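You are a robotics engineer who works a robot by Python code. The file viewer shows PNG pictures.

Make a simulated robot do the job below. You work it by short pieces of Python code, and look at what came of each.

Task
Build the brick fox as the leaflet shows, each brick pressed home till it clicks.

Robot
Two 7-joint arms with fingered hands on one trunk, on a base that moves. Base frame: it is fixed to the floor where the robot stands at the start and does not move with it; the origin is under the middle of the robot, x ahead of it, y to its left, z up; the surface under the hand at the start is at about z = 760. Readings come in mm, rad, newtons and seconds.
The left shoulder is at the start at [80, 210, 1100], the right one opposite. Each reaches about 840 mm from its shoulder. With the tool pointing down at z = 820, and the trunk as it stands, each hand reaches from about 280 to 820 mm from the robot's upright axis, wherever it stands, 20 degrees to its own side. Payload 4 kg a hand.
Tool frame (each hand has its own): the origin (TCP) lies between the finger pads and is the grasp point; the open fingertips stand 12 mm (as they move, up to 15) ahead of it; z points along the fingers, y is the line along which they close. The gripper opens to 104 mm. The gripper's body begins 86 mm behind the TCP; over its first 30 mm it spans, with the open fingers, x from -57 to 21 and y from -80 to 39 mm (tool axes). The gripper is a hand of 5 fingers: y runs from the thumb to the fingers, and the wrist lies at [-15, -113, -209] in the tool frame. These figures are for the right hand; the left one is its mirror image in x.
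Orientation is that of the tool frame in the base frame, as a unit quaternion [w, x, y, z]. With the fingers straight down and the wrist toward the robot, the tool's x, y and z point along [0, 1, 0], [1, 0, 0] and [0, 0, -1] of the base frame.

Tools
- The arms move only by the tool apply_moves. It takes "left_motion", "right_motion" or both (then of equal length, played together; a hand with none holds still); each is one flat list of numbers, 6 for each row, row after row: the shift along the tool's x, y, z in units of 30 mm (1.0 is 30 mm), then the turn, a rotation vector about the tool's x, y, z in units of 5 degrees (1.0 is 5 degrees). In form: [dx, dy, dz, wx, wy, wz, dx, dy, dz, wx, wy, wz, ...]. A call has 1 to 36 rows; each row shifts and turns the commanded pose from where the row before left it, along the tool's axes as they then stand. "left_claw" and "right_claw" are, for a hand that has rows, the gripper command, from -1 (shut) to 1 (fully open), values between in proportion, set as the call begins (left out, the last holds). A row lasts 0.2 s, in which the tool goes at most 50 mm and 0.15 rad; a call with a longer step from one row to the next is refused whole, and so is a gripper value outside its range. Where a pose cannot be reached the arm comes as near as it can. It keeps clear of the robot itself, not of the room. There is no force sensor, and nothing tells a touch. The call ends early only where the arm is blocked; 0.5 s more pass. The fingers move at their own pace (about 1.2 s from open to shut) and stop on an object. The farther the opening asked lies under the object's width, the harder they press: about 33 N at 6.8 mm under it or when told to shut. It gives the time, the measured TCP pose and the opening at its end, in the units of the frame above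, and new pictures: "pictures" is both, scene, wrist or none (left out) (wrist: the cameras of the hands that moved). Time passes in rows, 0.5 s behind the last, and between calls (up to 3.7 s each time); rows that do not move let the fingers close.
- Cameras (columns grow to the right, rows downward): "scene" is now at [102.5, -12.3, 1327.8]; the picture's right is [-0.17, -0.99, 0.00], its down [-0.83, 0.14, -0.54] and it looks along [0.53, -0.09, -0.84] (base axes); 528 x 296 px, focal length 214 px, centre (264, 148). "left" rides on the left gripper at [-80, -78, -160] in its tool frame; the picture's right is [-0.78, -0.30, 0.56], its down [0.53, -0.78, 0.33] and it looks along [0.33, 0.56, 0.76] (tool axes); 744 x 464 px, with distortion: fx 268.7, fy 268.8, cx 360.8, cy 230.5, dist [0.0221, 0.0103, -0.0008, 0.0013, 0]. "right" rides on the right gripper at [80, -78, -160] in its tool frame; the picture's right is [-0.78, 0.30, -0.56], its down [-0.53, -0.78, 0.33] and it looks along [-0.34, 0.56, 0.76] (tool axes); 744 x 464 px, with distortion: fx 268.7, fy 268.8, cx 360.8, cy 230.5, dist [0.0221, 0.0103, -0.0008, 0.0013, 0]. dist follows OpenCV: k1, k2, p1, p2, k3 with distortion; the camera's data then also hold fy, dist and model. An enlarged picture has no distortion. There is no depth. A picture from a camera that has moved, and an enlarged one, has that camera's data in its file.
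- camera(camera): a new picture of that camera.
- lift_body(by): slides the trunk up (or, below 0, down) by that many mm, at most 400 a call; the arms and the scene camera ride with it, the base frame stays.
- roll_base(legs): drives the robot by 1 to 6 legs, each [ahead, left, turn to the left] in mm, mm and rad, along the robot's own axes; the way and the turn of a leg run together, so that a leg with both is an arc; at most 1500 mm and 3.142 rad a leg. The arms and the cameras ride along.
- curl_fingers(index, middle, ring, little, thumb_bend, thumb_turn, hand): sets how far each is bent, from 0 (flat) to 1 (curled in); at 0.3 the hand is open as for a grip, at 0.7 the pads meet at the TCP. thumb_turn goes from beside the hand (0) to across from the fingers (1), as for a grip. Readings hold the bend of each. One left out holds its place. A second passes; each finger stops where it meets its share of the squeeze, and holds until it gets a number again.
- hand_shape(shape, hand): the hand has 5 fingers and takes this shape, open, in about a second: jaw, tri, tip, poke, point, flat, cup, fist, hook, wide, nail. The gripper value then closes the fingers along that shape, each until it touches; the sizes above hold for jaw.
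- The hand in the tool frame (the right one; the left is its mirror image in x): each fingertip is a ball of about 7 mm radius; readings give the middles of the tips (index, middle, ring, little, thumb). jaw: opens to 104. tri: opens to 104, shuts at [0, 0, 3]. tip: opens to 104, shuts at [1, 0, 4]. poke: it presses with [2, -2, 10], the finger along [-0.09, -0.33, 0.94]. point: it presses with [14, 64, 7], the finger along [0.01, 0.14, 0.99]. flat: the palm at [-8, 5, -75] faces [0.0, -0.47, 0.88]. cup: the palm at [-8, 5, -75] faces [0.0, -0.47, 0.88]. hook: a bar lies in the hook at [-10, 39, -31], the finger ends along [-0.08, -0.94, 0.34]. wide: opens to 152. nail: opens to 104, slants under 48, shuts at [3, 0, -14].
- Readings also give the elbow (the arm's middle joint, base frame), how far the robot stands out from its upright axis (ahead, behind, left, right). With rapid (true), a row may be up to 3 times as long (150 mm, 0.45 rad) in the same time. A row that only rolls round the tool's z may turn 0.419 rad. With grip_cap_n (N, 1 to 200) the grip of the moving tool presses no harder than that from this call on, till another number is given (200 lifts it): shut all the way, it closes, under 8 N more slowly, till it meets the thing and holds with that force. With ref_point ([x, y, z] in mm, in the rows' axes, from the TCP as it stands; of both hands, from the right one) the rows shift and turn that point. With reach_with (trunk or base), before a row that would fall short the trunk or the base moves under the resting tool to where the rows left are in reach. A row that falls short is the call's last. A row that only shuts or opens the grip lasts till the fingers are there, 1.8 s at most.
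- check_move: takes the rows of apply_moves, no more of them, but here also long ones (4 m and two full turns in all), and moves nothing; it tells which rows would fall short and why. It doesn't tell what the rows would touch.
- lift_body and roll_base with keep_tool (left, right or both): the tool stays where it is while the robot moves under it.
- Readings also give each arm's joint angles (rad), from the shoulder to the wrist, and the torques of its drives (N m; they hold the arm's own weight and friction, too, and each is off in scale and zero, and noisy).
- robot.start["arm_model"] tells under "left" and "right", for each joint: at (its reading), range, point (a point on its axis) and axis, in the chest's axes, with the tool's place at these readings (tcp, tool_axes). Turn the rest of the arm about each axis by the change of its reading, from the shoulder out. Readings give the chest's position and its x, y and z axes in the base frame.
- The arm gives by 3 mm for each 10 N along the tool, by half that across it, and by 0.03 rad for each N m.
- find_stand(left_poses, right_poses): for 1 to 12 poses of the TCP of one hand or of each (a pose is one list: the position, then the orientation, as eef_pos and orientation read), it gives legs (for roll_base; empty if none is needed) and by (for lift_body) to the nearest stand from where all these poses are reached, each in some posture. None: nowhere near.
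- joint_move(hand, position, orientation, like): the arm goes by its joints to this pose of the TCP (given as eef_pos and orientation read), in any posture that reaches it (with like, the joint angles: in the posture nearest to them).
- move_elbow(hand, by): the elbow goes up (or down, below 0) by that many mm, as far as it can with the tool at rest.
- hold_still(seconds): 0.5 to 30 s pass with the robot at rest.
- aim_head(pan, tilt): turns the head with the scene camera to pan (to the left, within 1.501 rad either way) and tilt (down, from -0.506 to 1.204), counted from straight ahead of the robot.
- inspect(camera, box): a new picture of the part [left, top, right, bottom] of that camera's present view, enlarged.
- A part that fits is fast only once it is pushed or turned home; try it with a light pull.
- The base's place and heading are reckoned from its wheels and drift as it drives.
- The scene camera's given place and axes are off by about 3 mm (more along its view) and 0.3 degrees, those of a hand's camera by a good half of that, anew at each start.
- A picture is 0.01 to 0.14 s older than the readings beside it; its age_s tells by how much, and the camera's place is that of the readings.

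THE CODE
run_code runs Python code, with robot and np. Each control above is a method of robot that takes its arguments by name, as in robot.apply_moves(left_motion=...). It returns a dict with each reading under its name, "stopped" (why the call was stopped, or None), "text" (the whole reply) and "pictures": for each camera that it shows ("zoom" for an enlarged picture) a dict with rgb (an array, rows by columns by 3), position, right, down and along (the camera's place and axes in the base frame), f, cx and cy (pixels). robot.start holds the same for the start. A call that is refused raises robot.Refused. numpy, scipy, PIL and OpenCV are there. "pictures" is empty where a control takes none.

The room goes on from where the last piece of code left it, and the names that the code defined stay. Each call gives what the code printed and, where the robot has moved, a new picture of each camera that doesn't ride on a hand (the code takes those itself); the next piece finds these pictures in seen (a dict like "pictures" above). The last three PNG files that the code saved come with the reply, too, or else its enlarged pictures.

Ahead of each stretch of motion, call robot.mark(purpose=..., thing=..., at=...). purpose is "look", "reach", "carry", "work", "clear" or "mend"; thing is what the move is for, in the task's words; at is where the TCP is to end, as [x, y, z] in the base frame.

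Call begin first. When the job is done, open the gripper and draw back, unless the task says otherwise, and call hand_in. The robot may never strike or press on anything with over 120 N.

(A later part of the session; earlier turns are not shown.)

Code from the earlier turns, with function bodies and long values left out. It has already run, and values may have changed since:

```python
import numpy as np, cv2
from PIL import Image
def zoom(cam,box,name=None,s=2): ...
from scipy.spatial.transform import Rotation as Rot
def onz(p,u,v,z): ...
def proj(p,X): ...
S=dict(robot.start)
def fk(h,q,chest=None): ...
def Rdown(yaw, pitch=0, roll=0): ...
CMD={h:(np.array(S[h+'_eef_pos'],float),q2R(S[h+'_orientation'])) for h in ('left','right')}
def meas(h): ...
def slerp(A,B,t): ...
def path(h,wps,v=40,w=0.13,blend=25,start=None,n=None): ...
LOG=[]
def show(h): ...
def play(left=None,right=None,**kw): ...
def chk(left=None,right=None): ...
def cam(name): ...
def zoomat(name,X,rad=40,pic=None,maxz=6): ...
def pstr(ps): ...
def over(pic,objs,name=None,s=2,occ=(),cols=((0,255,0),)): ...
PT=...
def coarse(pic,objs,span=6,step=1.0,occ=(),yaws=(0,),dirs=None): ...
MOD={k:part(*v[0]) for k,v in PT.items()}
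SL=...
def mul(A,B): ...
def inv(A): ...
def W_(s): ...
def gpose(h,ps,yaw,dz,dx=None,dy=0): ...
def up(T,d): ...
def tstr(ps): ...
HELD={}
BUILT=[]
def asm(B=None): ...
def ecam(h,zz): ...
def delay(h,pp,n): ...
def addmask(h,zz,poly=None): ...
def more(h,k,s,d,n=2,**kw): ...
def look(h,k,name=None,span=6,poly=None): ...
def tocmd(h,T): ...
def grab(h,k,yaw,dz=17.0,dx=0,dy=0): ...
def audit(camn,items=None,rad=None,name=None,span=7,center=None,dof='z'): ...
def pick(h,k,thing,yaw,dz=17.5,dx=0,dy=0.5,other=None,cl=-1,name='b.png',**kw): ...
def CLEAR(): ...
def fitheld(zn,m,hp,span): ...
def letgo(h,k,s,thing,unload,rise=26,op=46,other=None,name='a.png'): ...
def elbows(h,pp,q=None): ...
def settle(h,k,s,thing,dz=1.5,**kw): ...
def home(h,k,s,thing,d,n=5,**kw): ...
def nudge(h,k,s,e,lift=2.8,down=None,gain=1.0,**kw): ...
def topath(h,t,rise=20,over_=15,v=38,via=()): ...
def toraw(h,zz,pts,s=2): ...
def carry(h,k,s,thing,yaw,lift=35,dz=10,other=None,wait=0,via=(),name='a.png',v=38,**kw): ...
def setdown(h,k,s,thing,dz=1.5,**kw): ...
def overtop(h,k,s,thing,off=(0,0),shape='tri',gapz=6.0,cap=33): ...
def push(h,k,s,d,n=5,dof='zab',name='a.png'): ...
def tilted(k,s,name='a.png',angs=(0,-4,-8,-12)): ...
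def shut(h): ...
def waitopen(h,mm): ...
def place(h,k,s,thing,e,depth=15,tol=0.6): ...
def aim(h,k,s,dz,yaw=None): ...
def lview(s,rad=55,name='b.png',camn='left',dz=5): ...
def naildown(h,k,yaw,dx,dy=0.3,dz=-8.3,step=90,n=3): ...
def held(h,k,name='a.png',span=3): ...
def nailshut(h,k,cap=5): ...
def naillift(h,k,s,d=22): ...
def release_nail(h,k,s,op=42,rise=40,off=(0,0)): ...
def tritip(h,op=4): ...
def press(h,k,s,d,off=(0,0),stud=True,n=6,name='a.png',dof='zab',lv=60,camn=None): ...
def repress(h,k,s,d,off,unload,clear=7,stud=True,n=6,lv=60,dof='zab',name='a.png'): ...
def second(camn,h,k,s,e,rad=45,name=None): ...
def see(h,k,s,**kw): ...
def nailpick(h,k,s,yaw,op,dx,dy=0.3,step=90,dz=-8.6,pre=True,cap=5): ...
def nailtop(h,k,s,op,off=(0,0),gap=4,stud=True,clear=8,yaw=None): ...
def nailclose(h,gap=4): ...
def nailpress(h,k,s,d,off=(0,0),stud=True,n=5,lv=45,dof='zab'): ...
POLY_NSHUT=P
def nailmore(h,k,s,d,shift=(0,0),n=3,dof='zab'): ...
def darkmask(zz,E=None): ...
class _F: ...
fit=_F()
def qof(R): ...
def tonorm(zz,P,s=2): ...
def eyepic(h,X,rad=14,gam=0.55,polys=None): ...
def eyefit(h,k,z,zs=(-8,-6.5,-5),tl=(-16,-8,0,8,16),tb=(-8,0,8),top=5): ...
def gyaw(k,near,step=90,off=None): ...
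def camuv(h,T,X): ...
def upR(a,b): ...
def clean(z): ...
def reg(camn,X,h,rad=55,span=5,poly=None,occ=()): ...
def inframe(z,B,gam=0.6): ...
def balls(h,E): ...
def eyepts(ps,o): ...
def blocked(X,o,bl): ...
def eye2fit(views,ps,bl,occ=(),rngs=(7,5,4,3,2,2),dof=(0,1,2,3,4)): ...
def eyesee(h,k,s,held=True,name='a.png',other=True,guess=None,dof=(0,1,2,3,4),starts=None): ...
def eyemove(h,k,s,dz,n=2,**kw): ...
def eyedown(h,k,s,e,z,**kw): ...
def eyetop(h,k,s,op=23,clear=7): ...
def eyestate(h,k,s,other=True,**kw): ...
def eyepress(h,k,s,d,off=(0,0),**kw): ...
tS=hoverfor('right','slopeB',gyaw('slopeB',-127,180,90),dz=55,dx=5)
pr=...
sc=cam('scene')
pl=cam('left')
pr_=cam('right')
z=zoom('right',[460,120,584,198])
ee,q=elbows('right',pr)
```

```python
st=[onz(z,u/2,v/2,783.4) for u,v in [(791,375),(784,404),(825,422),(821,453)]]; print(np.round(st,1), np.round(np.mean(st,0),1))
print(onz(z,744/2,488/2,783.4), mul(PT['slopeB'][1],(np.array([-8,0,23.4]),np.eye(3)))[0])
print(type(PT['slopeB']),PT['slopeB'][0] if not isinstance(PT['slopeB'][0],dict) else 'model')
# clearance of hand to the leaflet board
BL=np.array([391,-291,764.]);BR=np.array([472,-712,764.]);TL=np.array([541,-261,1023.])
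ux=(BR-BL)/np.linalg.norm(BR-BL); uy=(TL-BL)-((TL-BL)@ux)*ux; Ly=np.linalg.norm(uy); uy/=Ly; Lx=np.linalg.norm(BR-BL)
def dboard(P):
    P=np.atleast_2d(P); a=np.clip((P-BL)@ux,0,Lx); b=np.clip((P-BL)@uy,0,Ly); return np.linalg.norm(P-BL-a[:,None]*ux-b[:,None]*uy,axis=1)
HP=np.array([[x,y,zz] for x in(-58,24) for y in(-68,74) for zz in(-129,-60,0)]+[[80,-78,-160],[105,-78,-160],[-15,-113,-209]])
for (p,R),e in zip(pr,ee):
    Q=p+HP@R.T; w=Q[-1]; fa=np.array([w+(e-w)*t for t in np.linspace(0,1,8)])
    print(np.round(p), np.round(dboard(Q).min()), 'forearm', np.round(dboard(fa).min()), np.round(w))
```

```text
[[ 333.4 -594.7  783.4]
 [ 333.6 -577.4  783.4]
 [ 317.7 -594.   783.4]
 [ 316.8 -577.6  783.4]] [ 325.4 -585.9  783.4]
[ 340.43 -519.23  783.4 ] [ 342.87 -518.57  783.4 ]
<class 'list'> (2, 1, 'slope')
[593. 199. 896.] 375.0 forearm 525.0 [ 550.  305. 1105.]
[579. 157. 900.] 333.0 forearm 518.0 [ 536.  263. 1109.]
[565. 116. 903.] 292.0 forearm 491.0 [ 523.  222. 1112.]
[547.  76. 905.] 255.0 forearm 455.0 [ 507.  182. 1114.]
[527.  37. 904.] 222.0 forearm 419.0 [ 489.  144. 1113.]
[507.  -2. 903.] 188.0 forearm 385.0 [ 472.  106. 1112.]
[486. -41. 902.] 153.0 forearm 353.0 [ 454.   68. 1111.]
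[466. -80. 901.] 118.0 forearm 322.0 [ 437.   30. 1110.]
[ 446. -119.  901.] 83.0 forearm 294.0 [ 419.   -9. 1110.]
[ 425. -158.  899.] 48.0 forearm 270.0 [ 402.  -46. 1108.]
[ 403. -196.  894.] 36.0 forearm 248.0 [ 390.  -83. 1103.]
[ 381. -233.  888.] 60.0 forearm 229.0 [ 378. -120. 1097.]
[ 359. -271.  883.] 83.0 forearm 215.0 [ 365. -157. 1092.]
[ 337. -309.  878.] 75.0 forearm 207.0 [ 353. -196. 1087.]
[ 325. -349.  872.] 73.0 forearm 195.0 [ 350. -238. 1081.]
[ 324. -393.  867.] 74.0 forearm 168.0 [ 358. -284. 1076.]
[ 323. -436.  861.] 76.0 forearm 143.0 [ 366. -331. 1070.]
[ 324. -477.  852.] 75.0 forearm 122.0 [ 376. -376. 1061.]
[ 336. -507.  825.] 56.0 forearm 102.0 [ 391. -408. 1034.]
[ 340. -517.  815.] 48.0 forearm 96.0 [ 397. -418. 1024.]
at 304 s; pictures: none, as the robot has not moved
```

```python
MOD['orangeD']=MOD['orangeC']; PT['orangeD']=[PT['orangeC'][0],(np.array([325.4,-585.9,760.]),Rot.from_euler('z',0,degrees=True).as_matrix())]
a=CMD['right']
pr=path('right',[(np.array([545,100,905.]),Rdown(-80)),(np.array([405,-125,900.]),Rdown(-92)),(np.array([318,-300,880.]),Rdown(-105)),(np.array([322,-480,855.]),Rdown(-124)),tS],v=42)
ee,q=elbows('right',pr)
for (p,R),e in zip(pr,ee):
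    Q=p+HP@R.T; w=Q[-1]; fa=np.array([w+(e-w)*t for t in np.linspace(0,1,8)])
    print(np.round(p), np.round(dboard(Q).min()), 'forearm', np.round(dboard(fa).min()), np.round(w),np.round(e))
OFF=np.array([0,1.5,0.])
tE=aim('left','eyeA','eye2',14,yaw=-75); print(pstr(tE),tstr(HELD['left']), W_('eye2')[0],CLEAR())
c=CMD['left']
plE=path('left',[(c[0]+[20,-10,50],c[1]),(np.array([520,300,895.]),Rdown(-62)),(np.r_[tE[0][:2],895.],tE[1]),tE],v=38,blend=20)
plE=delay('left',plE,len(pr)-len(plE)); print(len(pr),len(plE))
el,ql=elbows('left',plE); print(np.round(np.hstack([[p for p,R in plE],el])))
chk(left=plE,right=pr)
```

```text
[591. 201. 896.] 378.0 forearm 525.0 [ 549.  308. 1104.] [ 273.  189. 1091.]
[575. 165. 899.] 343.0 forearm 523.0 [ 535.  272. 1108.] [ 246.  195. 1082.]
[558. 129. 902.] 308.0 forearm 504.0 [ 522.  237. 1111.] [ 226.  197. 1076.]
[540.  93. 905.] 277.0 forearm 474.0 [ 507.  202. 1114.] [ 209.  198. 1070.]
[520.  59. 904.] 249.0 forearm 444.0 [ 489.  169. 1113.] [ 194.  197. 1064.]
[499.  25. 903.] 217.0 forearm 414.0 [ 472.  136. 1112.] [ 182.  196. 1058.]
[477.  -9. 903.] 185.0 forearm 386.0 [ 454.  103. 1112.] [ 174.  195. 1053.]
[456. -42. 902.] 155.0 forearm 359.0 [ 437.   70. 1111.] [ 169.  193. 1049.]
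[435. -76. 901.] 126.0 forearm 334.0 [ 419.   36. 1110.] [ 170.  192. 1045.]
[ 414. -110.  900.] 97.0 forearm 312.0 [ 402.    3. 1109.] [ 176.  191. 1042.]
[ 395. -145.  898.] 74.0 forearm 290.0 [ 387.  -31. 1107.] [ 194.  189. 1038.]
[ 377. -181.  894.] 67.0 forearm 269.0 [ 374.  -67. 1103.] [ 224.  185. 1033.]
[ 360. -216.  890.] 80.0 forearm 251.0 [ 362. -102. 1099.] [ 264.  173. 1025.]
[ 342. -252.  885.] 102.0 forearm 238.0 [ 350. -138. 1094.] [ 309.  149. 1015.]
[ 325. -288.  881.] 96.0 forearm 229.0 [ 338. -174. 1090.] [ 353.  113. 1004.]
[ 319. -326.  876.] 83.0 forearm 213.0 [ 339. -214. 1085.] [392.  69. 998.]
[ 319. -366.  871.] 78.0 forearm 188.0 [ 348. -255. 1080.] [419.  25. 997.]
[ 320. -405.  865.] 78.0 forearm 163.0 [ 357. -297. 1074.] [437. -17. 999.]
[ 321. -445.  860.] 79.0 forearm 139.0 [ 365. -340. 1069.] [ 448.  -58. 1003.]
[ 325. -481.  849.] 74.0 forearm 120.0 [ 376. -379. 1058.] [ 451.  -93. 1004.]
[ 336. -508.  824.] 55.0 forearm 101.0 [ 391. -408. 1033.] [ 447. -115.  998.]
[ 340. -517.  815.] 48.0 forearm 96.0 [ 397. -418. 1024.] [ 445. -122.  996.]
[621.11 208.03 873.92] yaw 14.74 up [ 1.58 -3.44] [-4.42 -3.14 -5.27] yaw -0.05 up [0.77 4.  ] [614.19 214.11 862.91] 873.5525498413801
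22 22
[[ 425.  385.  786.   77.  472.  894.]
 [ 425.  385.  786.   77.  472.  894.]
 [ 425.  385.  786.   77.  472.  894.]
 [ 425.  385.  786.   77.  472.  894.]
 [ 425.  385.  786.   77.  472.  894.]
 [ 425.  385.  786.   77.  472.  894.]
 [ 425.  385.  786.   77.  472.  894.]
 [ 425.  385.  786.   77.  472.  894.]
 [ 425.  385.  786.   77.  472.  894.]
 [ 425.  385.  786.   77.  472.  894.]
 [ 425.  385.  786.   77.  472.  894.]
 [ 431.  382.  801.   86.  478.  901.]
 [ 444.  375.  830.  106.  490.  915.]
 [ 463.  357.  850.  135.  497.  932.]
 [ 484.  336.  867.  166.  497.  950.]
 [ 505.  315.  883.  196.  492.  969.]
 [ 528.  293.  894.  224.  482.  986.]
 [ 553.  270.  895.  248.  464.  999.]
 [ 578.  247.  895.  272.  443. 1013.]
 [ 604.  224.  895.  295.  415. 1031.]
 [ 621.  208.  885.  309.  391. 1043.]
 [ 621.  208.  874.  308.  389. 1039.]]
every row is in reach
left fingertips at the last pose, as now bent (base frame): [[620.0, 198.0, 887.0], [627.0, 217.0, 931.0], [643.0, 225.0, 937.0], [653.0, 228.0, 943.0], [616.0, 223.0, 888.0]]
right fingertips at the last pose, as now bent (base frame): [[341.0, -522.0, 829.0], [333.0, -509.0, 873.0], [322.0, -498.0, 880.0], [313.0, -489.0, 885.0], [345.0, -513.0, 830.0]]
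at 306 s; pictures: scene
```

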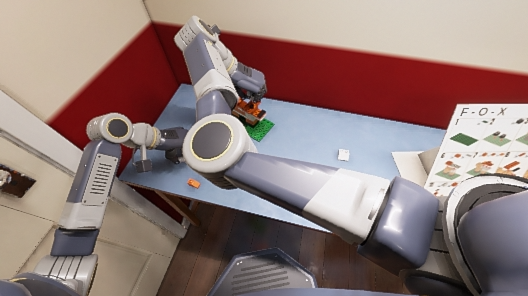

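```python
last=None
for r in LOG:
    if 'right_eef_pos' in r:
        p=np.array(r['right_eef_pos'])
        if last is None or np.linalg.norm(p-last)>60:
            print(round(r.get('time',r.get('t',0)),1) if ('time' in r or 't' in r) else '',np.round(p),np.round(r['right_elbow']),np.round(r['right_joint angles'],2)); last=p
print(LOG[-1].keys())
```

```text
3.1 [345. -54. 851.] [ 293. -380.  972.] [ 0.61  1.14 -1.61  2.35  0.57 -1.7   1.28]
9.7 [440. -77. 776.] [ 259. -406.  963.] [ 0.75  1.08 -1.75  2.    0.48 -1.32  1.13]
12.7 [440. -77. 851.] [ 285. -403.  997.] [ 0.69  1.22 -1.53  2.08  0.69 -1.48  1.1 ]
14.6 [477. 154. 851.] [ 440. -208.  996.] [ 0.69  1.22 -1.53  2.07  0.69 -1.48  1.1 ]
17.3 [611. 226. 792.] [456. -42. 982.] [ 0.08  1.18 -1.35  1.15  0.48 -1.73  1.77]
30.3 [485.   2. 809.] [ 451. -231. 1092.] [ 0.75  1.52 -1.91  2.11  0.91 -1.78  2.38]
53.7 [615. 221. 812.] [ 476.  -36. 1098.] [ 0.09  1.52 -1.82  1.17  1.   -1.54  1.95]
67.0 [ 355. -160.  806.] [  80. -113.  820.] [-0.01 -0.32  1.24  2.35  1.04 -1.91 -0.96]
113.5 [642. 275. 840.] [309. 120. 962.] [-0.65  1.02  0.38  0.83 -0.9  -1.51  1.11]
126.1 [ 503. -173.  807.] [240.  46. 877.] [-0.71  0.55  1.23  1.87 -1.16 -1.68  0.99]
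143.5 [616. 232. 837.] [241. 128. 944.] [-0.89  0.92  0.82  1.21 -1.06 -1.4   0.91]
164.9 [ 330. -322.  809.] [ 461. -211. 1117.] [ 0.82  1.47  1.96  1.8  -1.3  -1.87 -3.02]
171.8 [ 429. -109.  885.] [ 391.   98. 1236.] [-0.33  1.88  2.01  2.48 -0.84 -1.42 -2.23]
219.4 [612. 226. 871.] [ 206.  195. 1075.] [-1.07  1.38  1.47  1.17 -1.81 -1.11  0.83]
229.9 [673.  64. 783.] [ 292.  178. 1062.] [-0.78  1.3   1.79  1.43 -1.08 -0.71 -0.4 ]
240.2 [ 612. -104.  776.] [ 331.  140. 1014.] [-0.59  1.14  1.81  1.78 -0.55 -1.05 -1.02]
281.3 [597. 218. 870.] [ 288.  181. 1099.] [-0.78  1.45  1.44  0.74 -1.83 -1.68  1.66]
dict_keys(['stopped', 'text', 't', 'left_eef_pos', 'left_orientation', 'left_finger_gap', 'left_shape', 'left_bend', 'left_fingertips', 'left_joint angles', 'left_joint torques', 'left_elbow', 'right_eef_pos', 'right_orientation', 'right_finger_gap', 'right_shape', 'right_bend', 'right_fingertips', 'right_joint angles', 'right_joint torques', 'right_elbow', "right joints allow a turn about the tool's z of", 'trunk travel left (down, up)', 'robot x, y, heading', 'stands out', 'chest position', 'chest axes', 'head pan, tilt'])
at 306 s; pictures: none, as the robot has not moved
```

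```python
p_,R_,J_=fk('right',S['right_joint angles']); J_=np.array(J_); print(np.round(J_))
Sh=J_[1]; El=np.array(S['right_elbow']); Wr=meas('right')[0]+meas('right')[1]@[-15,-113,-209]; L1=np.linalg.norm(El-Sh); L2=np.linalg.norm(Wr-El); print(Sh,Wr,L1,L2)
def swivel(T):
    w=T[0]+T[1]@[-15,-113,-209]; d=np.linalg.norm(w-Sh); u=(w-Sh)/d; a=(L1**2-L2**2+d*d)/(2*d); r=np.sqrt(max(L1**2-a*a,0)); v=np.array([0,0,1.])-u*u[2]; v/=np.linalg.norm(v); s=np.cross(v,u)
    out=[]
    for t in np.radians(np.arange(0,360,15)):
        e=Sh+a*u+r*(np.cos(t)*v+np.sin(t)*s); fa=np.array([w+(e-w)*x for x in np.linspace(0,1,12)]); out.append((dboard(fa).min(),np.round(e)))
    return min(out,key=lambda x:x[0])
for T in pr[10:]+[up(tS,-39), gpose('right',PT['orangeD'][1],-90,16), gpose('right',PT['orangeD'][1],-180,16)]: print(np.round(T[0]),swivel(T))
```

```text
[[ 182.  -93. 1210.]
 [ 182.  -93. 1140.]
 [ 218.  -12. 1128.]
 [ 285.  186. 1095.]
 [ 377.  218. 1102.]
 [ 552.  323. 1105.]
 [ 563.  282. 1050.]]
[ 182.3   -93.26 1139.53] [ 553.85  324.12 1102.56] 299.0946101240186 304.7394955947047
[ 395. -145.  898.] (np.float64(156.6062865429143), array([ 306., -264.,  927.]))
[ 377. -181.  894.] (np.float64(193.53482257359033), array([ 260., -286.,  925.]))
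[ 360. -216.  890.] (np.float64(227.65775064913257), array([ 208., -298.,  923.]))
[ 342. -252.  885.] (np.float64(238.07333001510128), array([ 327., -132., 1398.]))
[ 325. -288.  881.] (np.float64(228.8877040250304), array([ 321., -166., 1395.]))
[ 319. -326.  876.] (np.float64(213.13059884578516), array([ 314., -194., 1388.]))
[ 319. -366.  871.] (np.float64(188.86412415357435), array([403.,  26., 977.]))
[ 320. -405.  865.] (np.float64(163.99862123356183), array([422., -15., 978.]))
[ 321. -445.  860.] (np.float64(140.83479155815218), array([433., -56., 980.]))
[ 325. -481.  849.] (np.float64(120.70184922762874), array([436., -91., 981.]))
[ 336. -508.  824.] (np.float64(102.55285052492499), array([ 433., -112.,  977.]))
[ 340. -517.  815.] (np.float64(97.21873460608668), array([ 431., -119.,  976.]))
[ 340. -517.  776.] (np.float64(88.59943884797072), array([ 451., -119., 1011.]))
[ 327. -586.  776.] (np.float64(107.31906693628139), array([ 433., -195., 1013.]))
[ 325. -588.  776.] (np.float64(118.16733556004138), array([ 323., -356., 1165.]))
at 306 s; pictures: none, as the robot has not moved
```

```python
th='second eye (black round plate)'
robot.mark(purpose='carry',thing=th,at=[float(x) for x in tE[0]])
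play(left=plE,right=pr)
e=eyesee('left','eyeA','eye2',other='scene')
Image.fromarray(np.hstack([cam('left')['rgb'],cam('right')['rgb']])).save('b.png')
```

```text
left t 312.0 pos [621.2 207.4 873.5] yaw -75.4 meas-cmd [ 0.09 -0.63 -0.42] [-0.19  0.18 -0.12] gap 9.7 elbow [305.2, 395.3, 1035.0] stopped None
right t 312.0 pos [ 338.8 -514.6  816.2] yaw -127.3 meas-cmd [-1.68  2.15  1.2 ] [-0.15 -0.07 -0.17] gap 0.0 elbow [447.5, -122.9, 996.4] stopped None
left base [622.98 254.95 760.31] yaw -115.63 up [ 0.26 -0.2 ] 0.52
scene 0.54
  0.52 [ 3.54  5.37 14.86] up [ 2.5 -3.8]
  0.52 [ 3.53  5.37 14.87] up [ 2.5 -3.7]
  0.52 [ 3.53  5.36 14.87] up [ 2.5 -3.7]
in tool [-3.76 -2.89 -4.18] yaw 0.27 up [-3.85  3.55]
eyeA rel. to slot [ 3.53  5.37 14.87] yaw 0.16 up [ 2.46 -3.78] 0.52
at 319 s; pictures: scene, a.png, b.png
```

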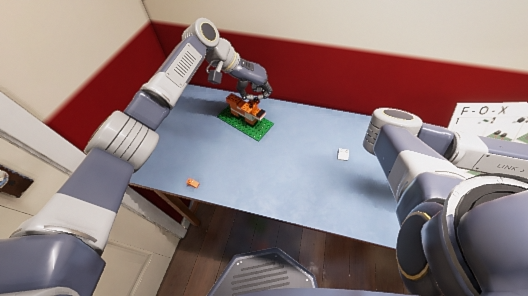

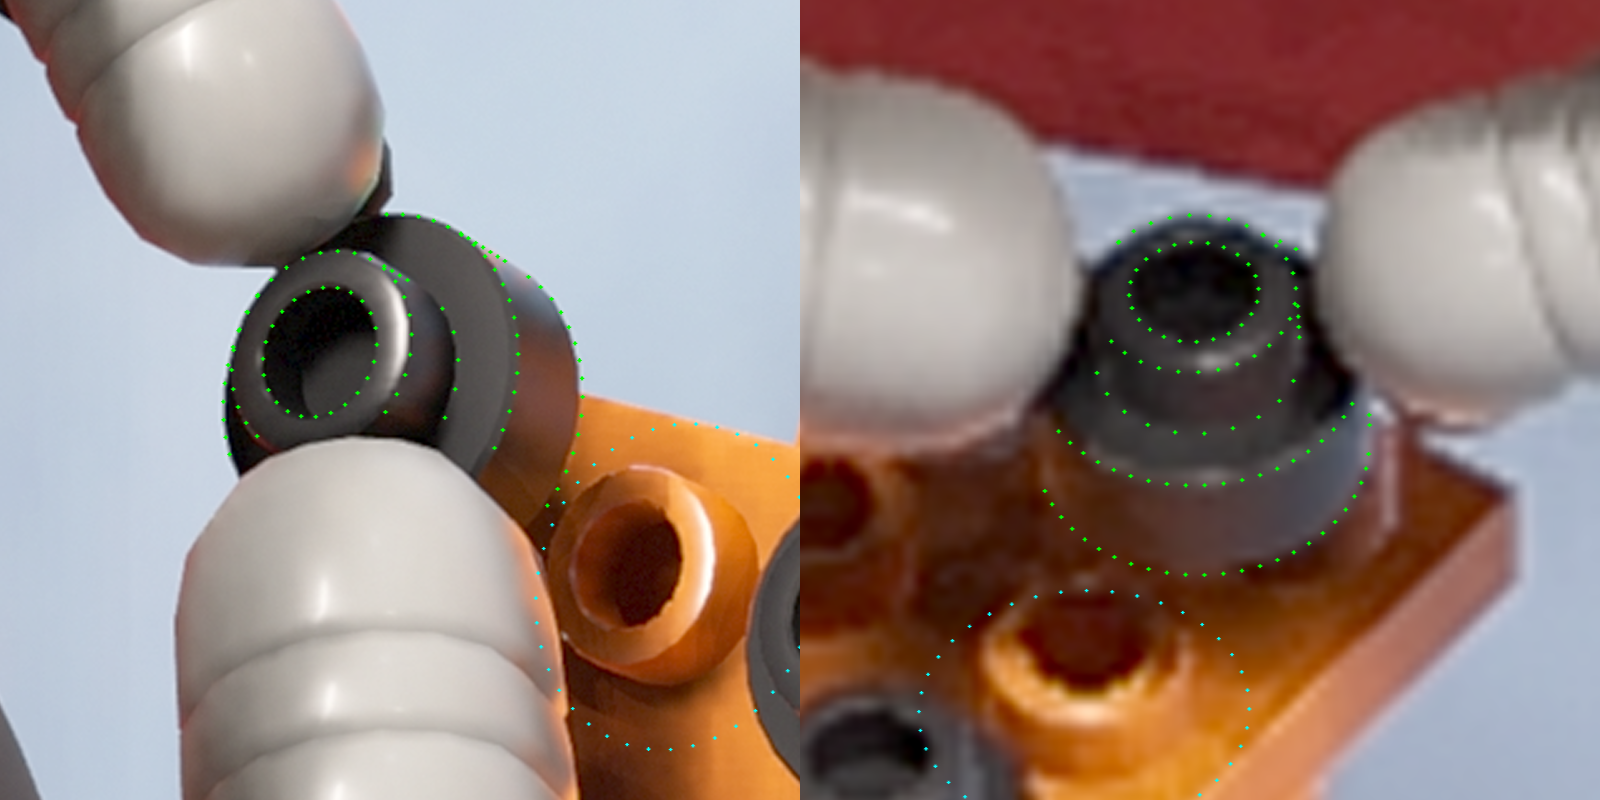

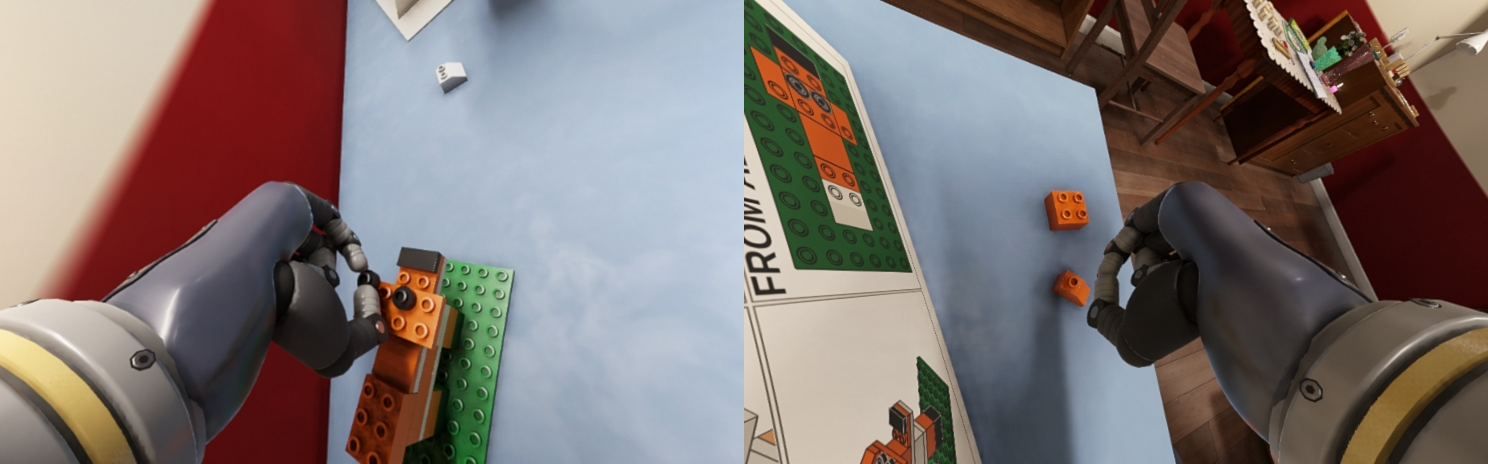

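```python
OFF=np.array([0,0.5,0.])
h,k,s='left','eyeA','eye2'
t=aim(h,k,s,5.9); robot.mark(purpose='carry',thing=th,at=[float(x) for x in t[0]])
c=CMD[h]; play(left=[(np.r_[c[0][:2]*0.25+t[0][:2]*0.75,c[0][2]*0.7+t[0][2]*0.3],slerp(c[1],t[1],0.6)),up(t,1.5),t])
e=eyesee(h,k,s,other='scene')
```

```text
left t 320.3 pos [619.5 214.1 864.6] yaw -74.9 meas-cmd [ 1.61  0.78 -0.06] [0.04 0.17 0.04] gap 9.7 elbow [315.7, 382.8, 1044.1] stopped None
left base [623.85 254.49 760.68] yaw -115.47 up [ 0.41 -0.24] 0.53
scene 0.52
  0.51 [-1.85  0.98  4.86] up [-1.  -2.6]
  0.51 [-1.85  0.99  4.85] up [-1.  -2.6]
  0.51 [-1.85  0.99  4.85] up [-1.  -2.6]
in tool [-2.85 -2.19 -3.14] yaw 0.30 up [-5.    0.89]
eyeA rel. to slot [-1.84  1.02  4.83] yaw -0.05 up [-1.03 -2.67] 0.51
at 324 s; pictures: scene, a.png
```

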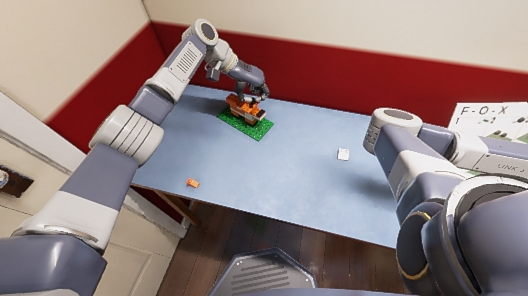

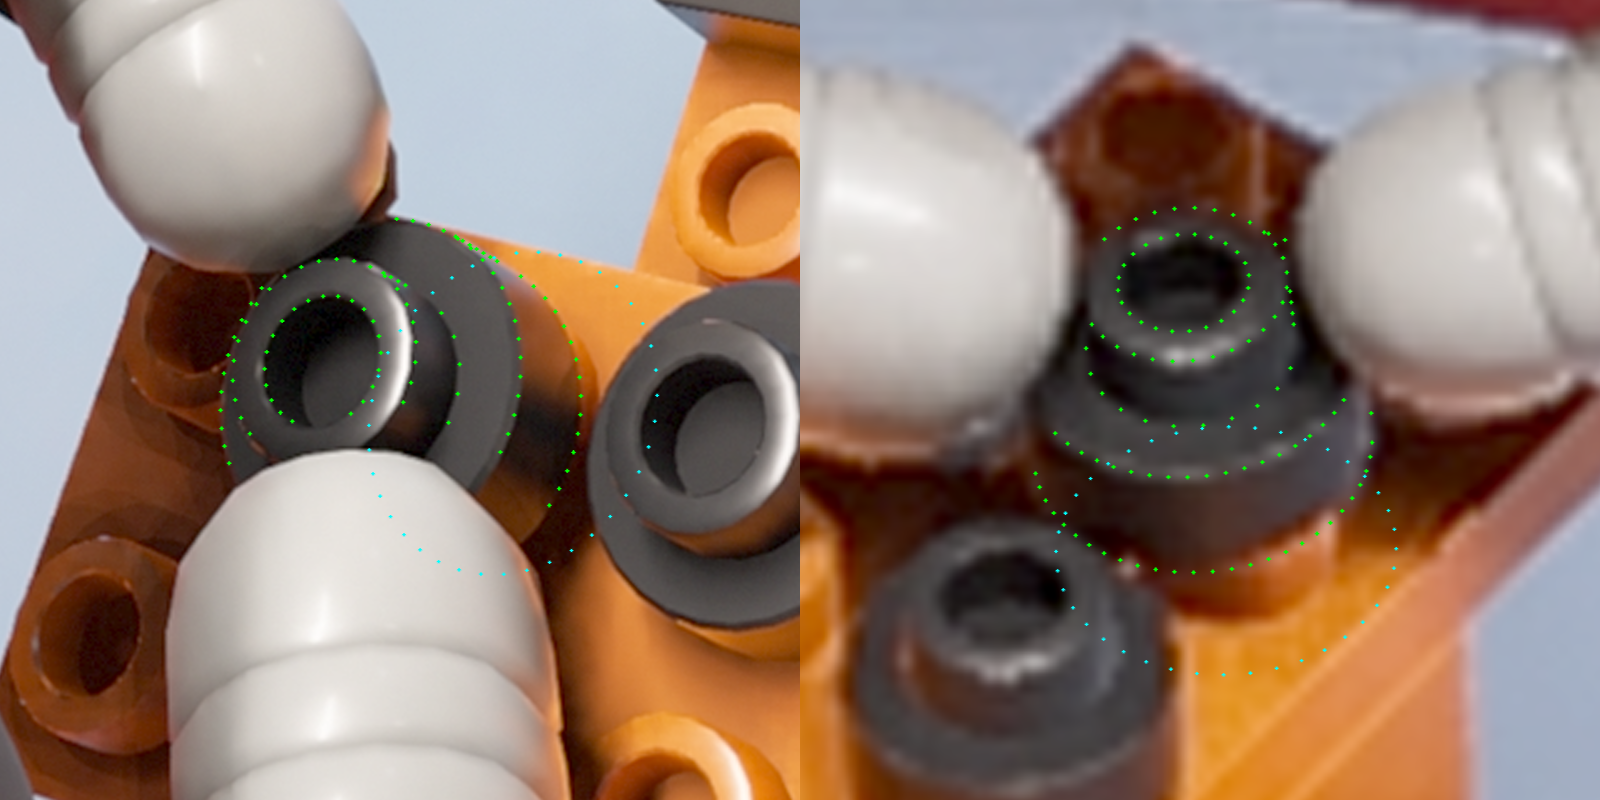

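```python
c=CMD[h]; d=PT['base'][1][1]@[1.7,-0.85,0.1]; t=(c[0]+d,c[1]); robot.mark(purpose='carry',thing=th,at=[float(x) for x in t[0]])
play(left=path(h,[t],n=2)); e=eyesee(h,k,s,other='scene')
```

```text
left t 325.5 pos [616.5 212.9 865.2] yaw -75.1 meas-cmd [0.11 0.75 0.43] [ 0.07 -0.06 -0.07] gap 9.6 elbow [315.1, 381.4, 1042.4] stopped None
left base [622.65 254.46 761.06] yaw -115.75 up [ 0.15 -0.25] 0.54
scene 0.52
  0.55 [-0.12 -0.33  5.86] up [ 0.6 -2.1]
  0.55 [-0.12 -0.33  5.86] up [ 0.6 -2.1]
  0.55 [-0.12 -0.33  5.86] up [ 0.6 -2.1]
in tool [-3.65 -2.58 -3.9 ] yaw 0.38 up [-5.64  2.49]
eyeA rel. to slot [-0.12 -0.33  5.87] yaw 0.02 up [ 0.62 -2.07] 0.55
at 330 s; pictures: scene, a.png
```

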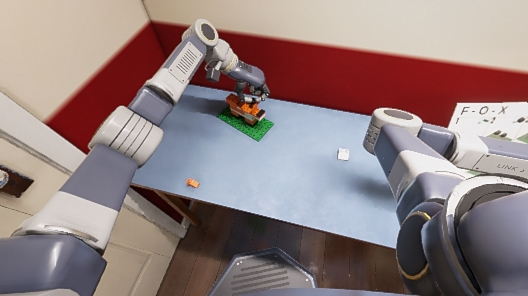

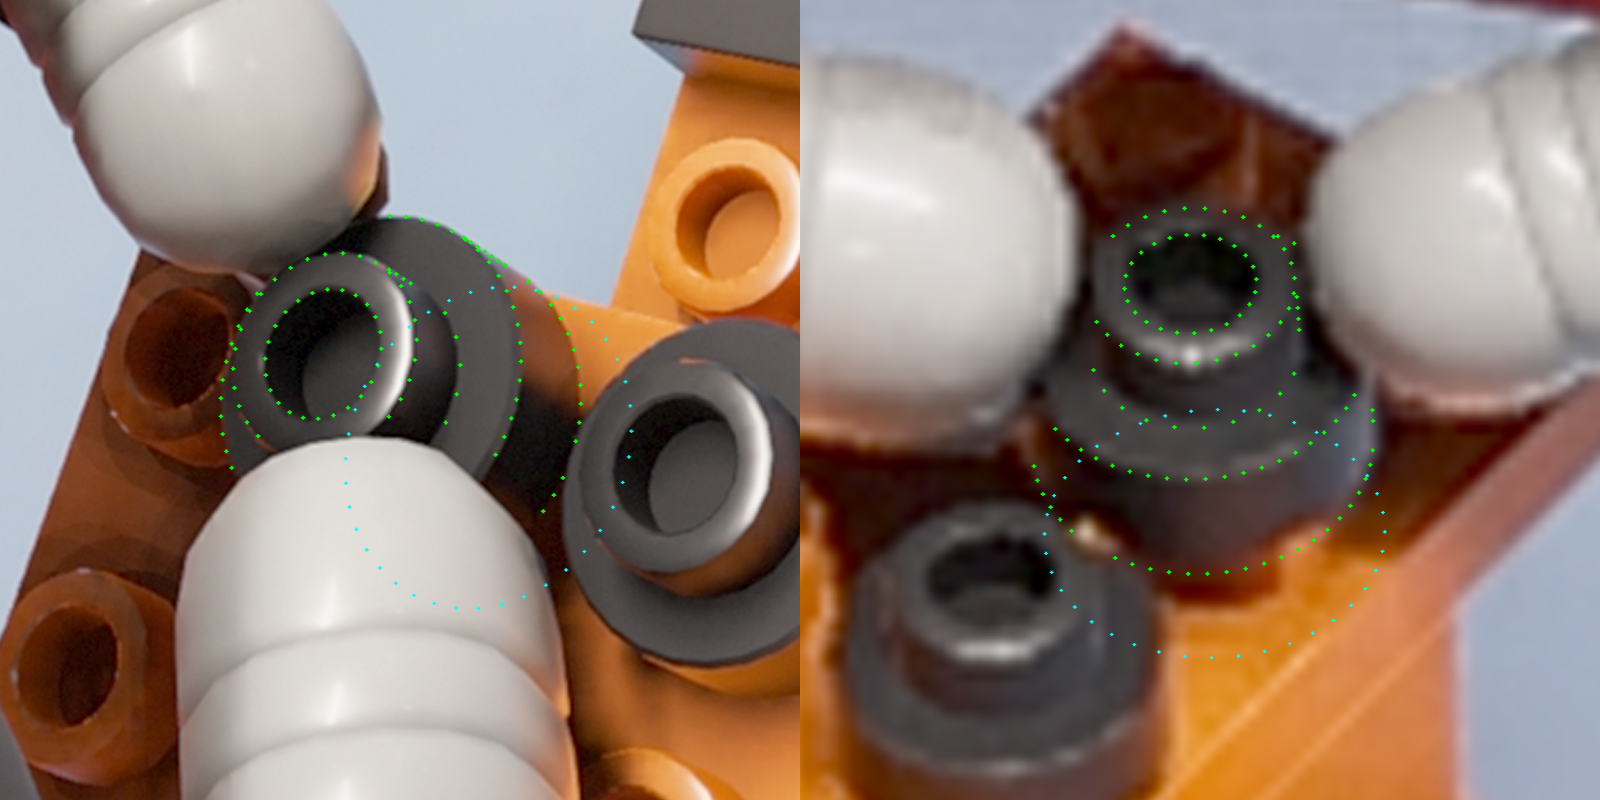

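```python
e0=(np.array([-0.1,-0.1,5.6]),e[1]); e=eyedown(h,k,s,e0,0.8,other='scene')
```

```text
left t 331.3 pos [618.3 213.3 862.9] yaw -74.9 meas-cmd [1.89 1.23 2.93] [-0.16 -0.09  0.05] gap 10.3 elbow [314.7, 381.5, 1041.5] stopped None
force (array([-0.78,  0.97,  5.44]), np.float64(4.7)) [-4.6, 11.3, -13.2] [-2.1, -13.8, -15.0]
left base [623.61 254.9  762.08] yaw -115.70 up [ 0.18 -0.1 ] 0.53
scene 0.51
  0.51 [0.29 0.61 1.97] up [-3.7  0.8]
  0.51 [0.29 0.6  1.98] up [-3.7  0.8]
  0.51 [0.29 0.6  1.99] up [-3.7  0.8]
in tool [-3.82 -2.19 -3.4 ] yaw 0.09 up [-0.54  1.16]
eyeA rel. to slot [0.29 0.6  1.98] yaw 0.06 up [-3.76  0.86] 0.51
at 335 s; pictures: scene, a.png
```

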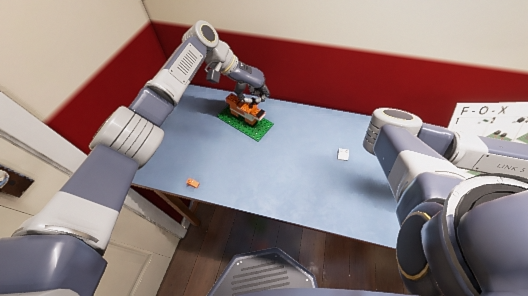

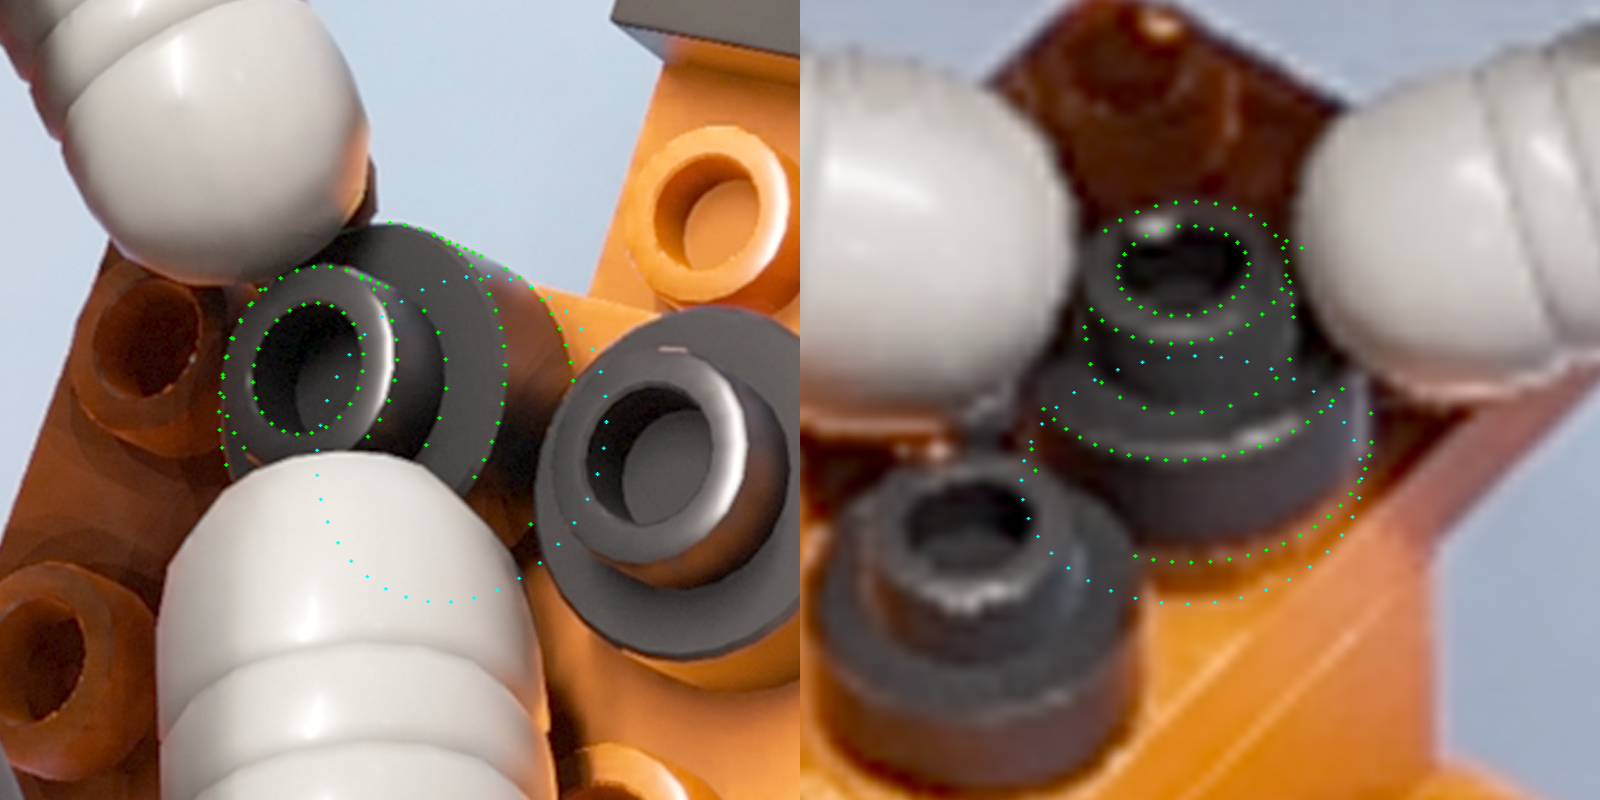

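```python
eyetop(h,k,s); ok=nailclose(h,2); print(ok); e=eyesee(h,k,s,held=False,other='scene')
```

```text
left t 337.6 pos [616.4 215.2 876.1] yaw -75.3 meas-cmd [1.38 0.41 1.56] [ 0.18 -0.04 -0.32] gap 23.3 elbow [307.2, 390.9, 1040.1] stopped None
[-2.0, 18.5, -13.4] [-2.3, -20.2, -14.5]
left t 339.4 pos [615.9 215.3 875.6] yaw -75.3 meas-cmd [0.88 0.51 1.06] [ 0.18 -0.04 -0.32] gap 0.0 elbow [309.4, 394.1, 1037.0] stopped None
[ -3.7   4.9 -12.8] [ -1.8  -6.8 -14.3]
True
left base [629.63 260.16 762.41] yaw -118.71 up [-0.33 -0.02] 0.17
scene 0.25
  0.34 [ 6.25 -0.92  2.88] up [ 2.8 16.3]
  0.30 [5.42 2.36 1.46] up [ 4.5 -8.3]
  0.28 [5.75 1.59 1.77] up [ 5.6 -7.4]
eyeA rel. to slot [ 6.36 -1.37  2.99] yaw -0.85 up [ 2.47 19.6 ] 0.35
at 343 s; pictures: scene, a.png
```

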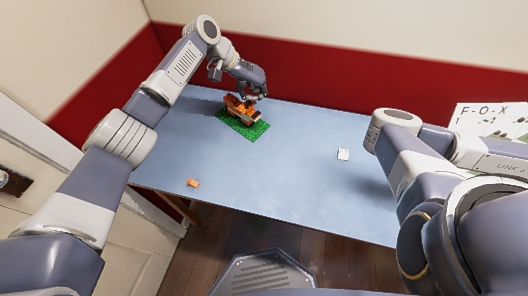

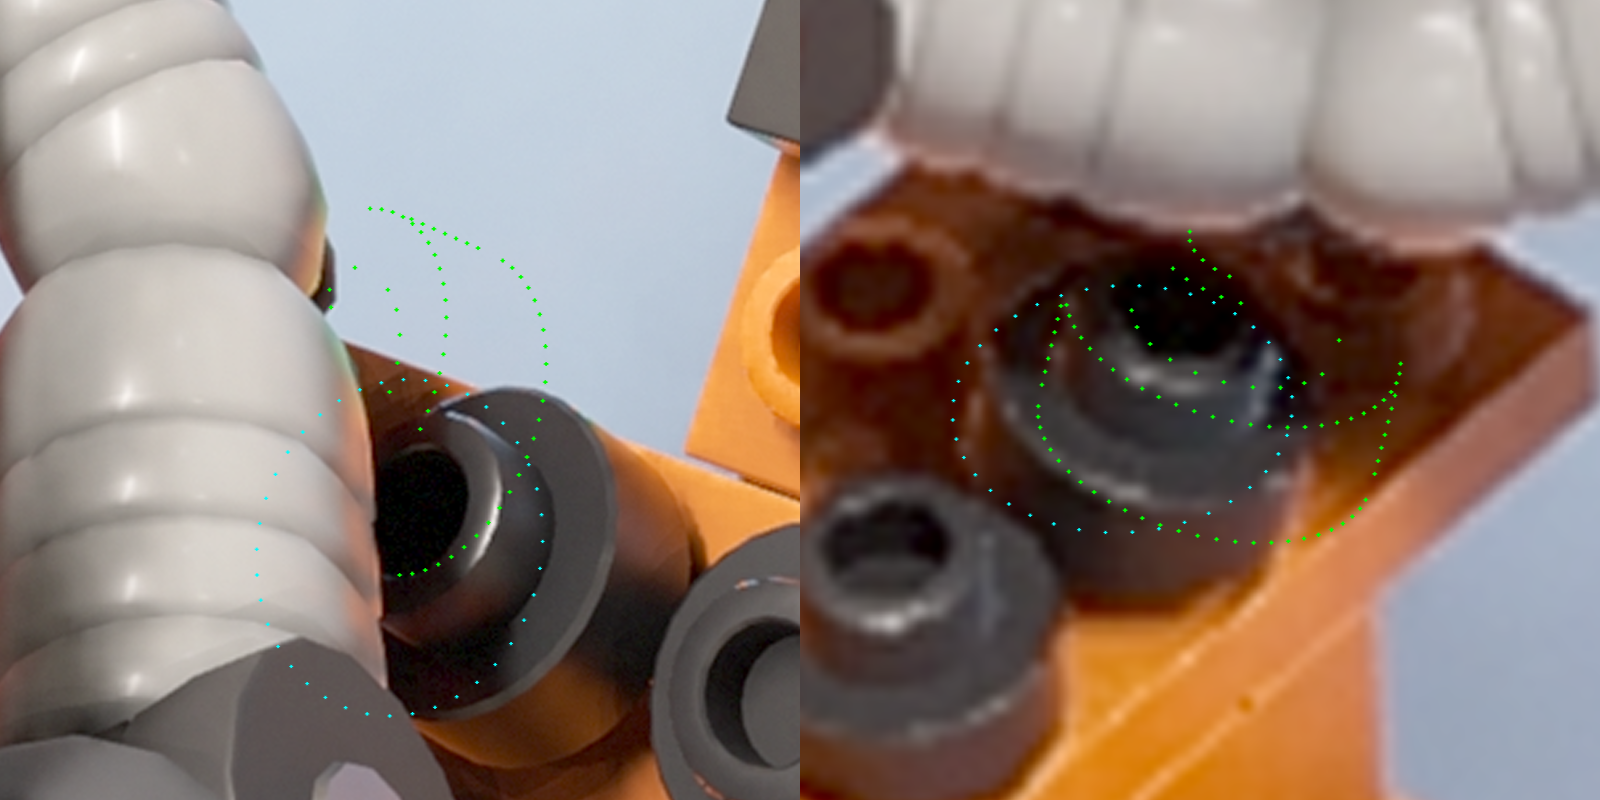

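```python
B0=(np.array([623.6,254.9,761.0]),Rot.from_euler('z',-115.7,degrees=True).as_matrix())
pp=cam('scene'); z2=zoomat('scene',np.array([620,240,810.]),120,pp)
A=coarse(z2,asm(B0),14,1.0,yaws=tuple(range(-16,17,2))); A=fit(z2,A,'xyzt',rngs=(4,3,2,2),verbose=False); print('scene',pstr(A[0][1]),fit.score); Bs=A[0][1]
over(z2,A,'a.png',s=3,cols=[(255,255,0)]+[(0,255,255)]*30)
pl=ecam('left',cam('left')); zw=addmask('left',ecam('left',zoomat('left',np.array([620,240,830.]),80,pl)),POLY_NSHUT)
A=coarse(zw,asm((np.r_[Bs[0][:2],761.],Bs[1])),6,0.5,yaws=(-2,-1,0,1,2)); A=fit([zw],A,'xyzt',rngs=(5,4,3),verbose=False); A=fit([zw],A,'xyzabt',rngs=(3,2,2),verbose=False); print('left',pstr(A[0][1]),fit.score); Bl=A[0][1]
over(zw,A,'b.png',s=2,cols=[(255,255,0)]+[(0,255,255)]*30)
```

```text
scene [622.41 266.97 757.23] yaw -119.57 up [0. 0.] 0.5234467607906841
left [621.28 264.79 762.09] yaw -119.87 up [ 0.12 -0.23] 0.585172591206917
at 348 s; pictures: a.png, b.png
```

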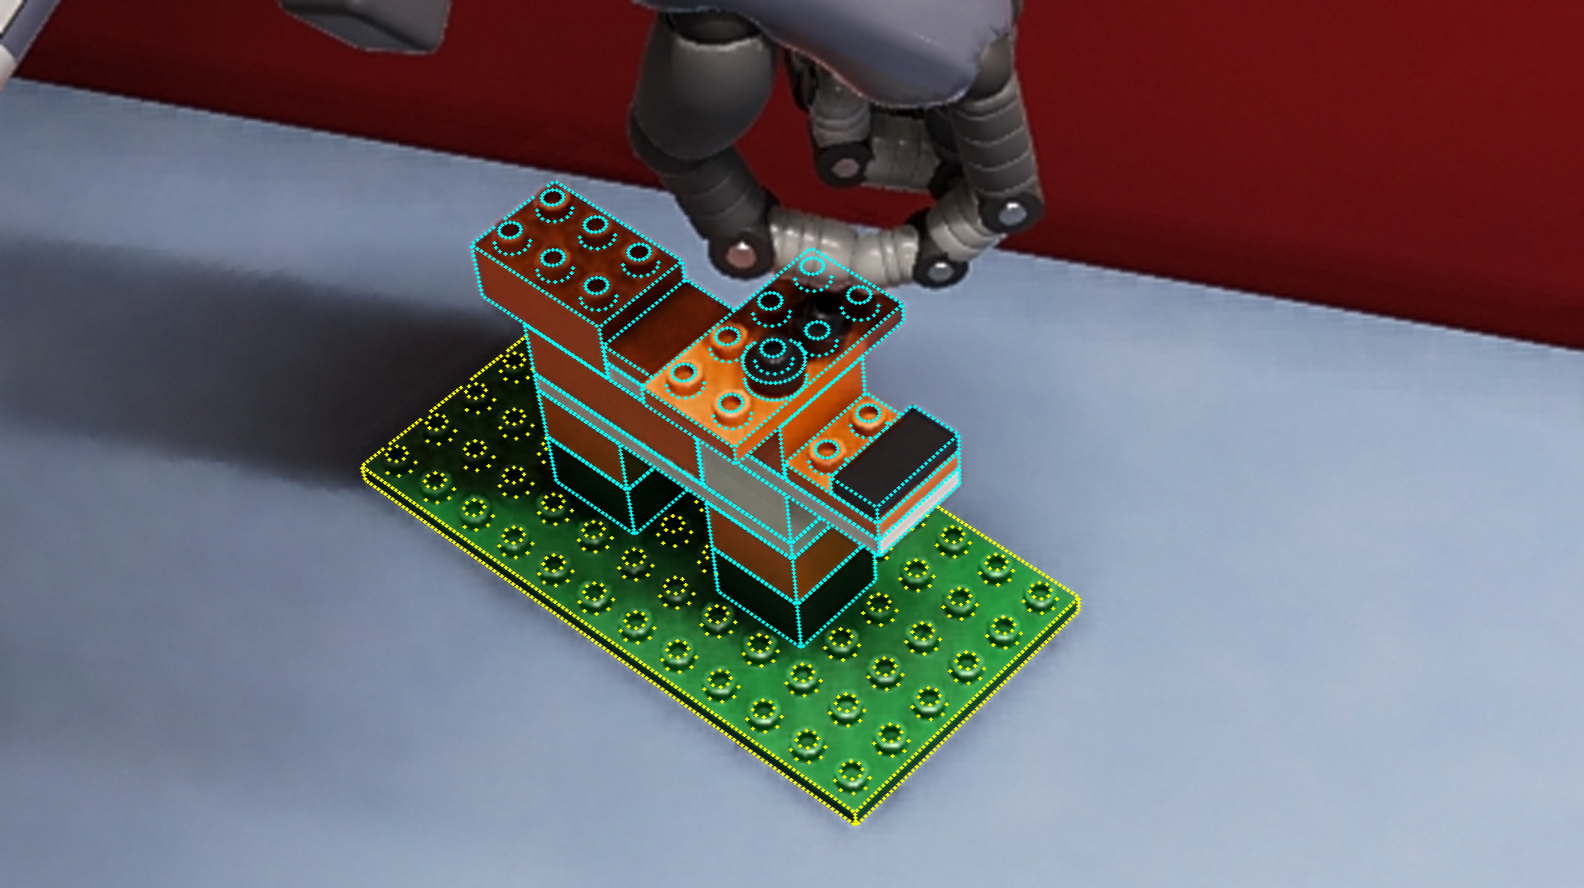

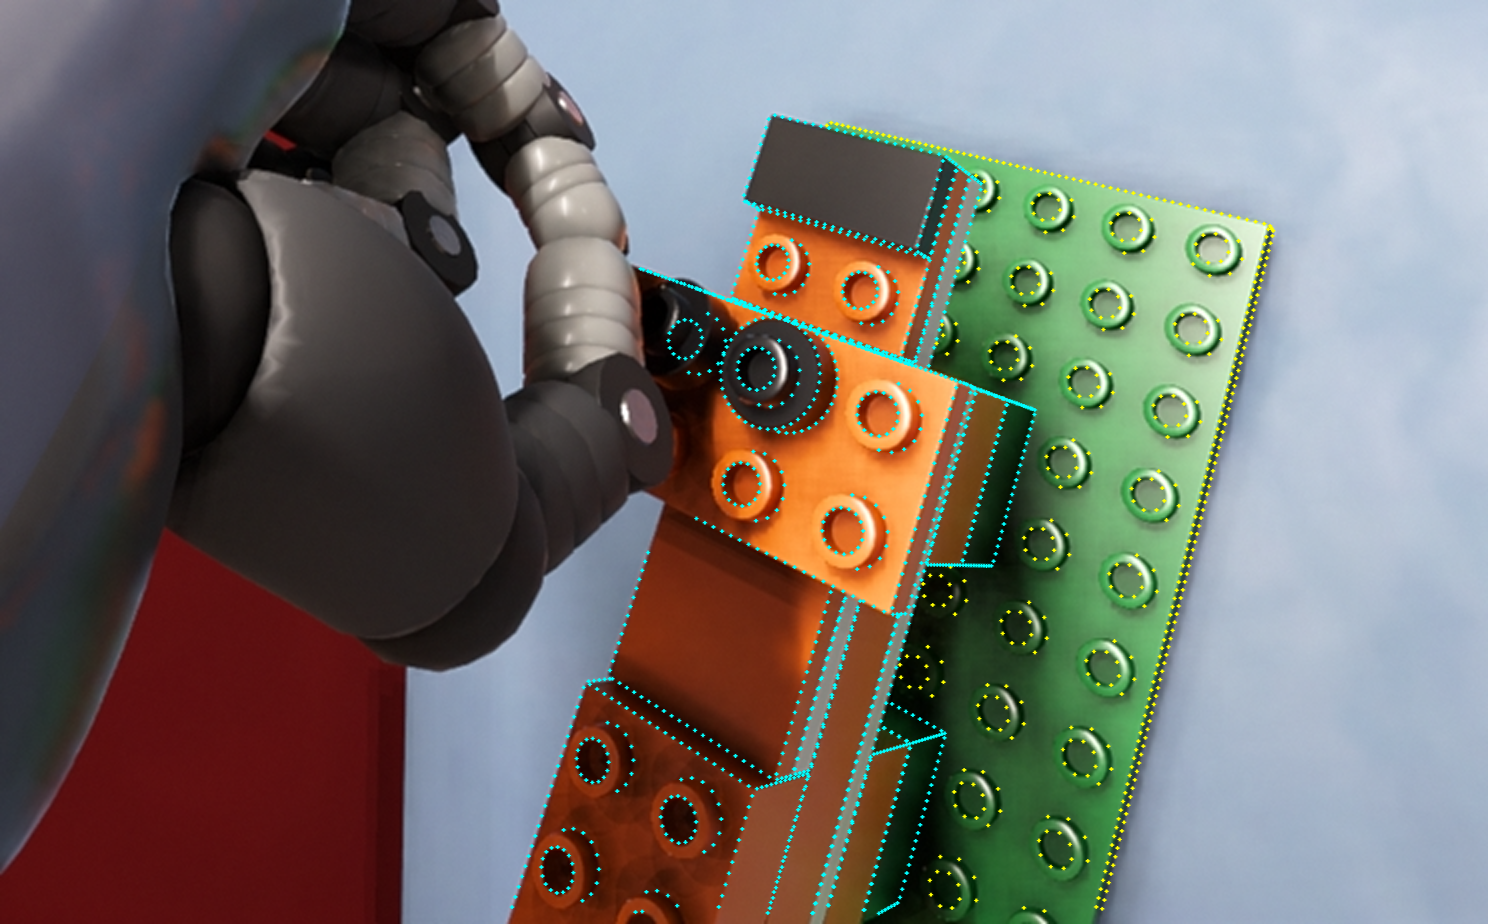

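```python
PT['base'][1]=Bl
e=eyesee(h,k,s,held=False,other='scene')
for ax in (-15,0,15):
  for ay in (-15,0,15):
    R=Rot.from_euler('xy',[ax,ay],degrees=True).as_matrix()
    sc_,p=eye2fit(eyesee.views,(SL[s][0]+[0,0,3],R),balls(h,mul(inv(PT['base'][1]),meas(h))),[(MOD['eyeB'],SL['eye1'])],dof=(0,1,2,3,4))
    print(ax,ay,'%.2f'%sc_,np.round(p[0]-SL[s][0],2),np.round(np.degrees(p[1][:2,2]),1))
```

```text
left base [621.37 264.62 761.64] yaw -119.94 up [ 0.15 -0.23] 0.55
scene 0.53
  0.33 [0.06 0.48 1.33] up [1.7 8.7]
  0.31 [0.23 0.51 1.72] up [ -2.5 -11.9]
  0.30 [0.09 0.66 1.22] up [-2.5  0.7]
eyeA rel. to slot [0.04 0.48 1.06] yaw -0.30 up [1.76 9.72] 0.34
-15 -15 0.31 [ 1.19 -2.1   6.64] [-19.6  13.2]
-15 0 0.46 [-0.03  0.04  2.16] [ 8.  11.7]
-15 15 0.50 [-0.36 -0.26  2.56] [12.9 12.2]
0 -15 0.31 [0.61 0.62 0.26] [-15.9   2. ]
0 0 0.31 [0.2  1.04 1.65] [-0.7 -3.8]
0 15 0.47 [-0.35 -0.02  2.41] [12.8  9.9]
15 -15 0.27 [ 0.43  0.64 -0.29] [-20.3  -7.5]
15 0 0.31 [0.03 0.17 2.68] [  2.9 -17.1]
15 15 0.33 [-0.57  1.84  1.68] [ 17.3 -21.3]
at 354 s; pictures: a.png
```

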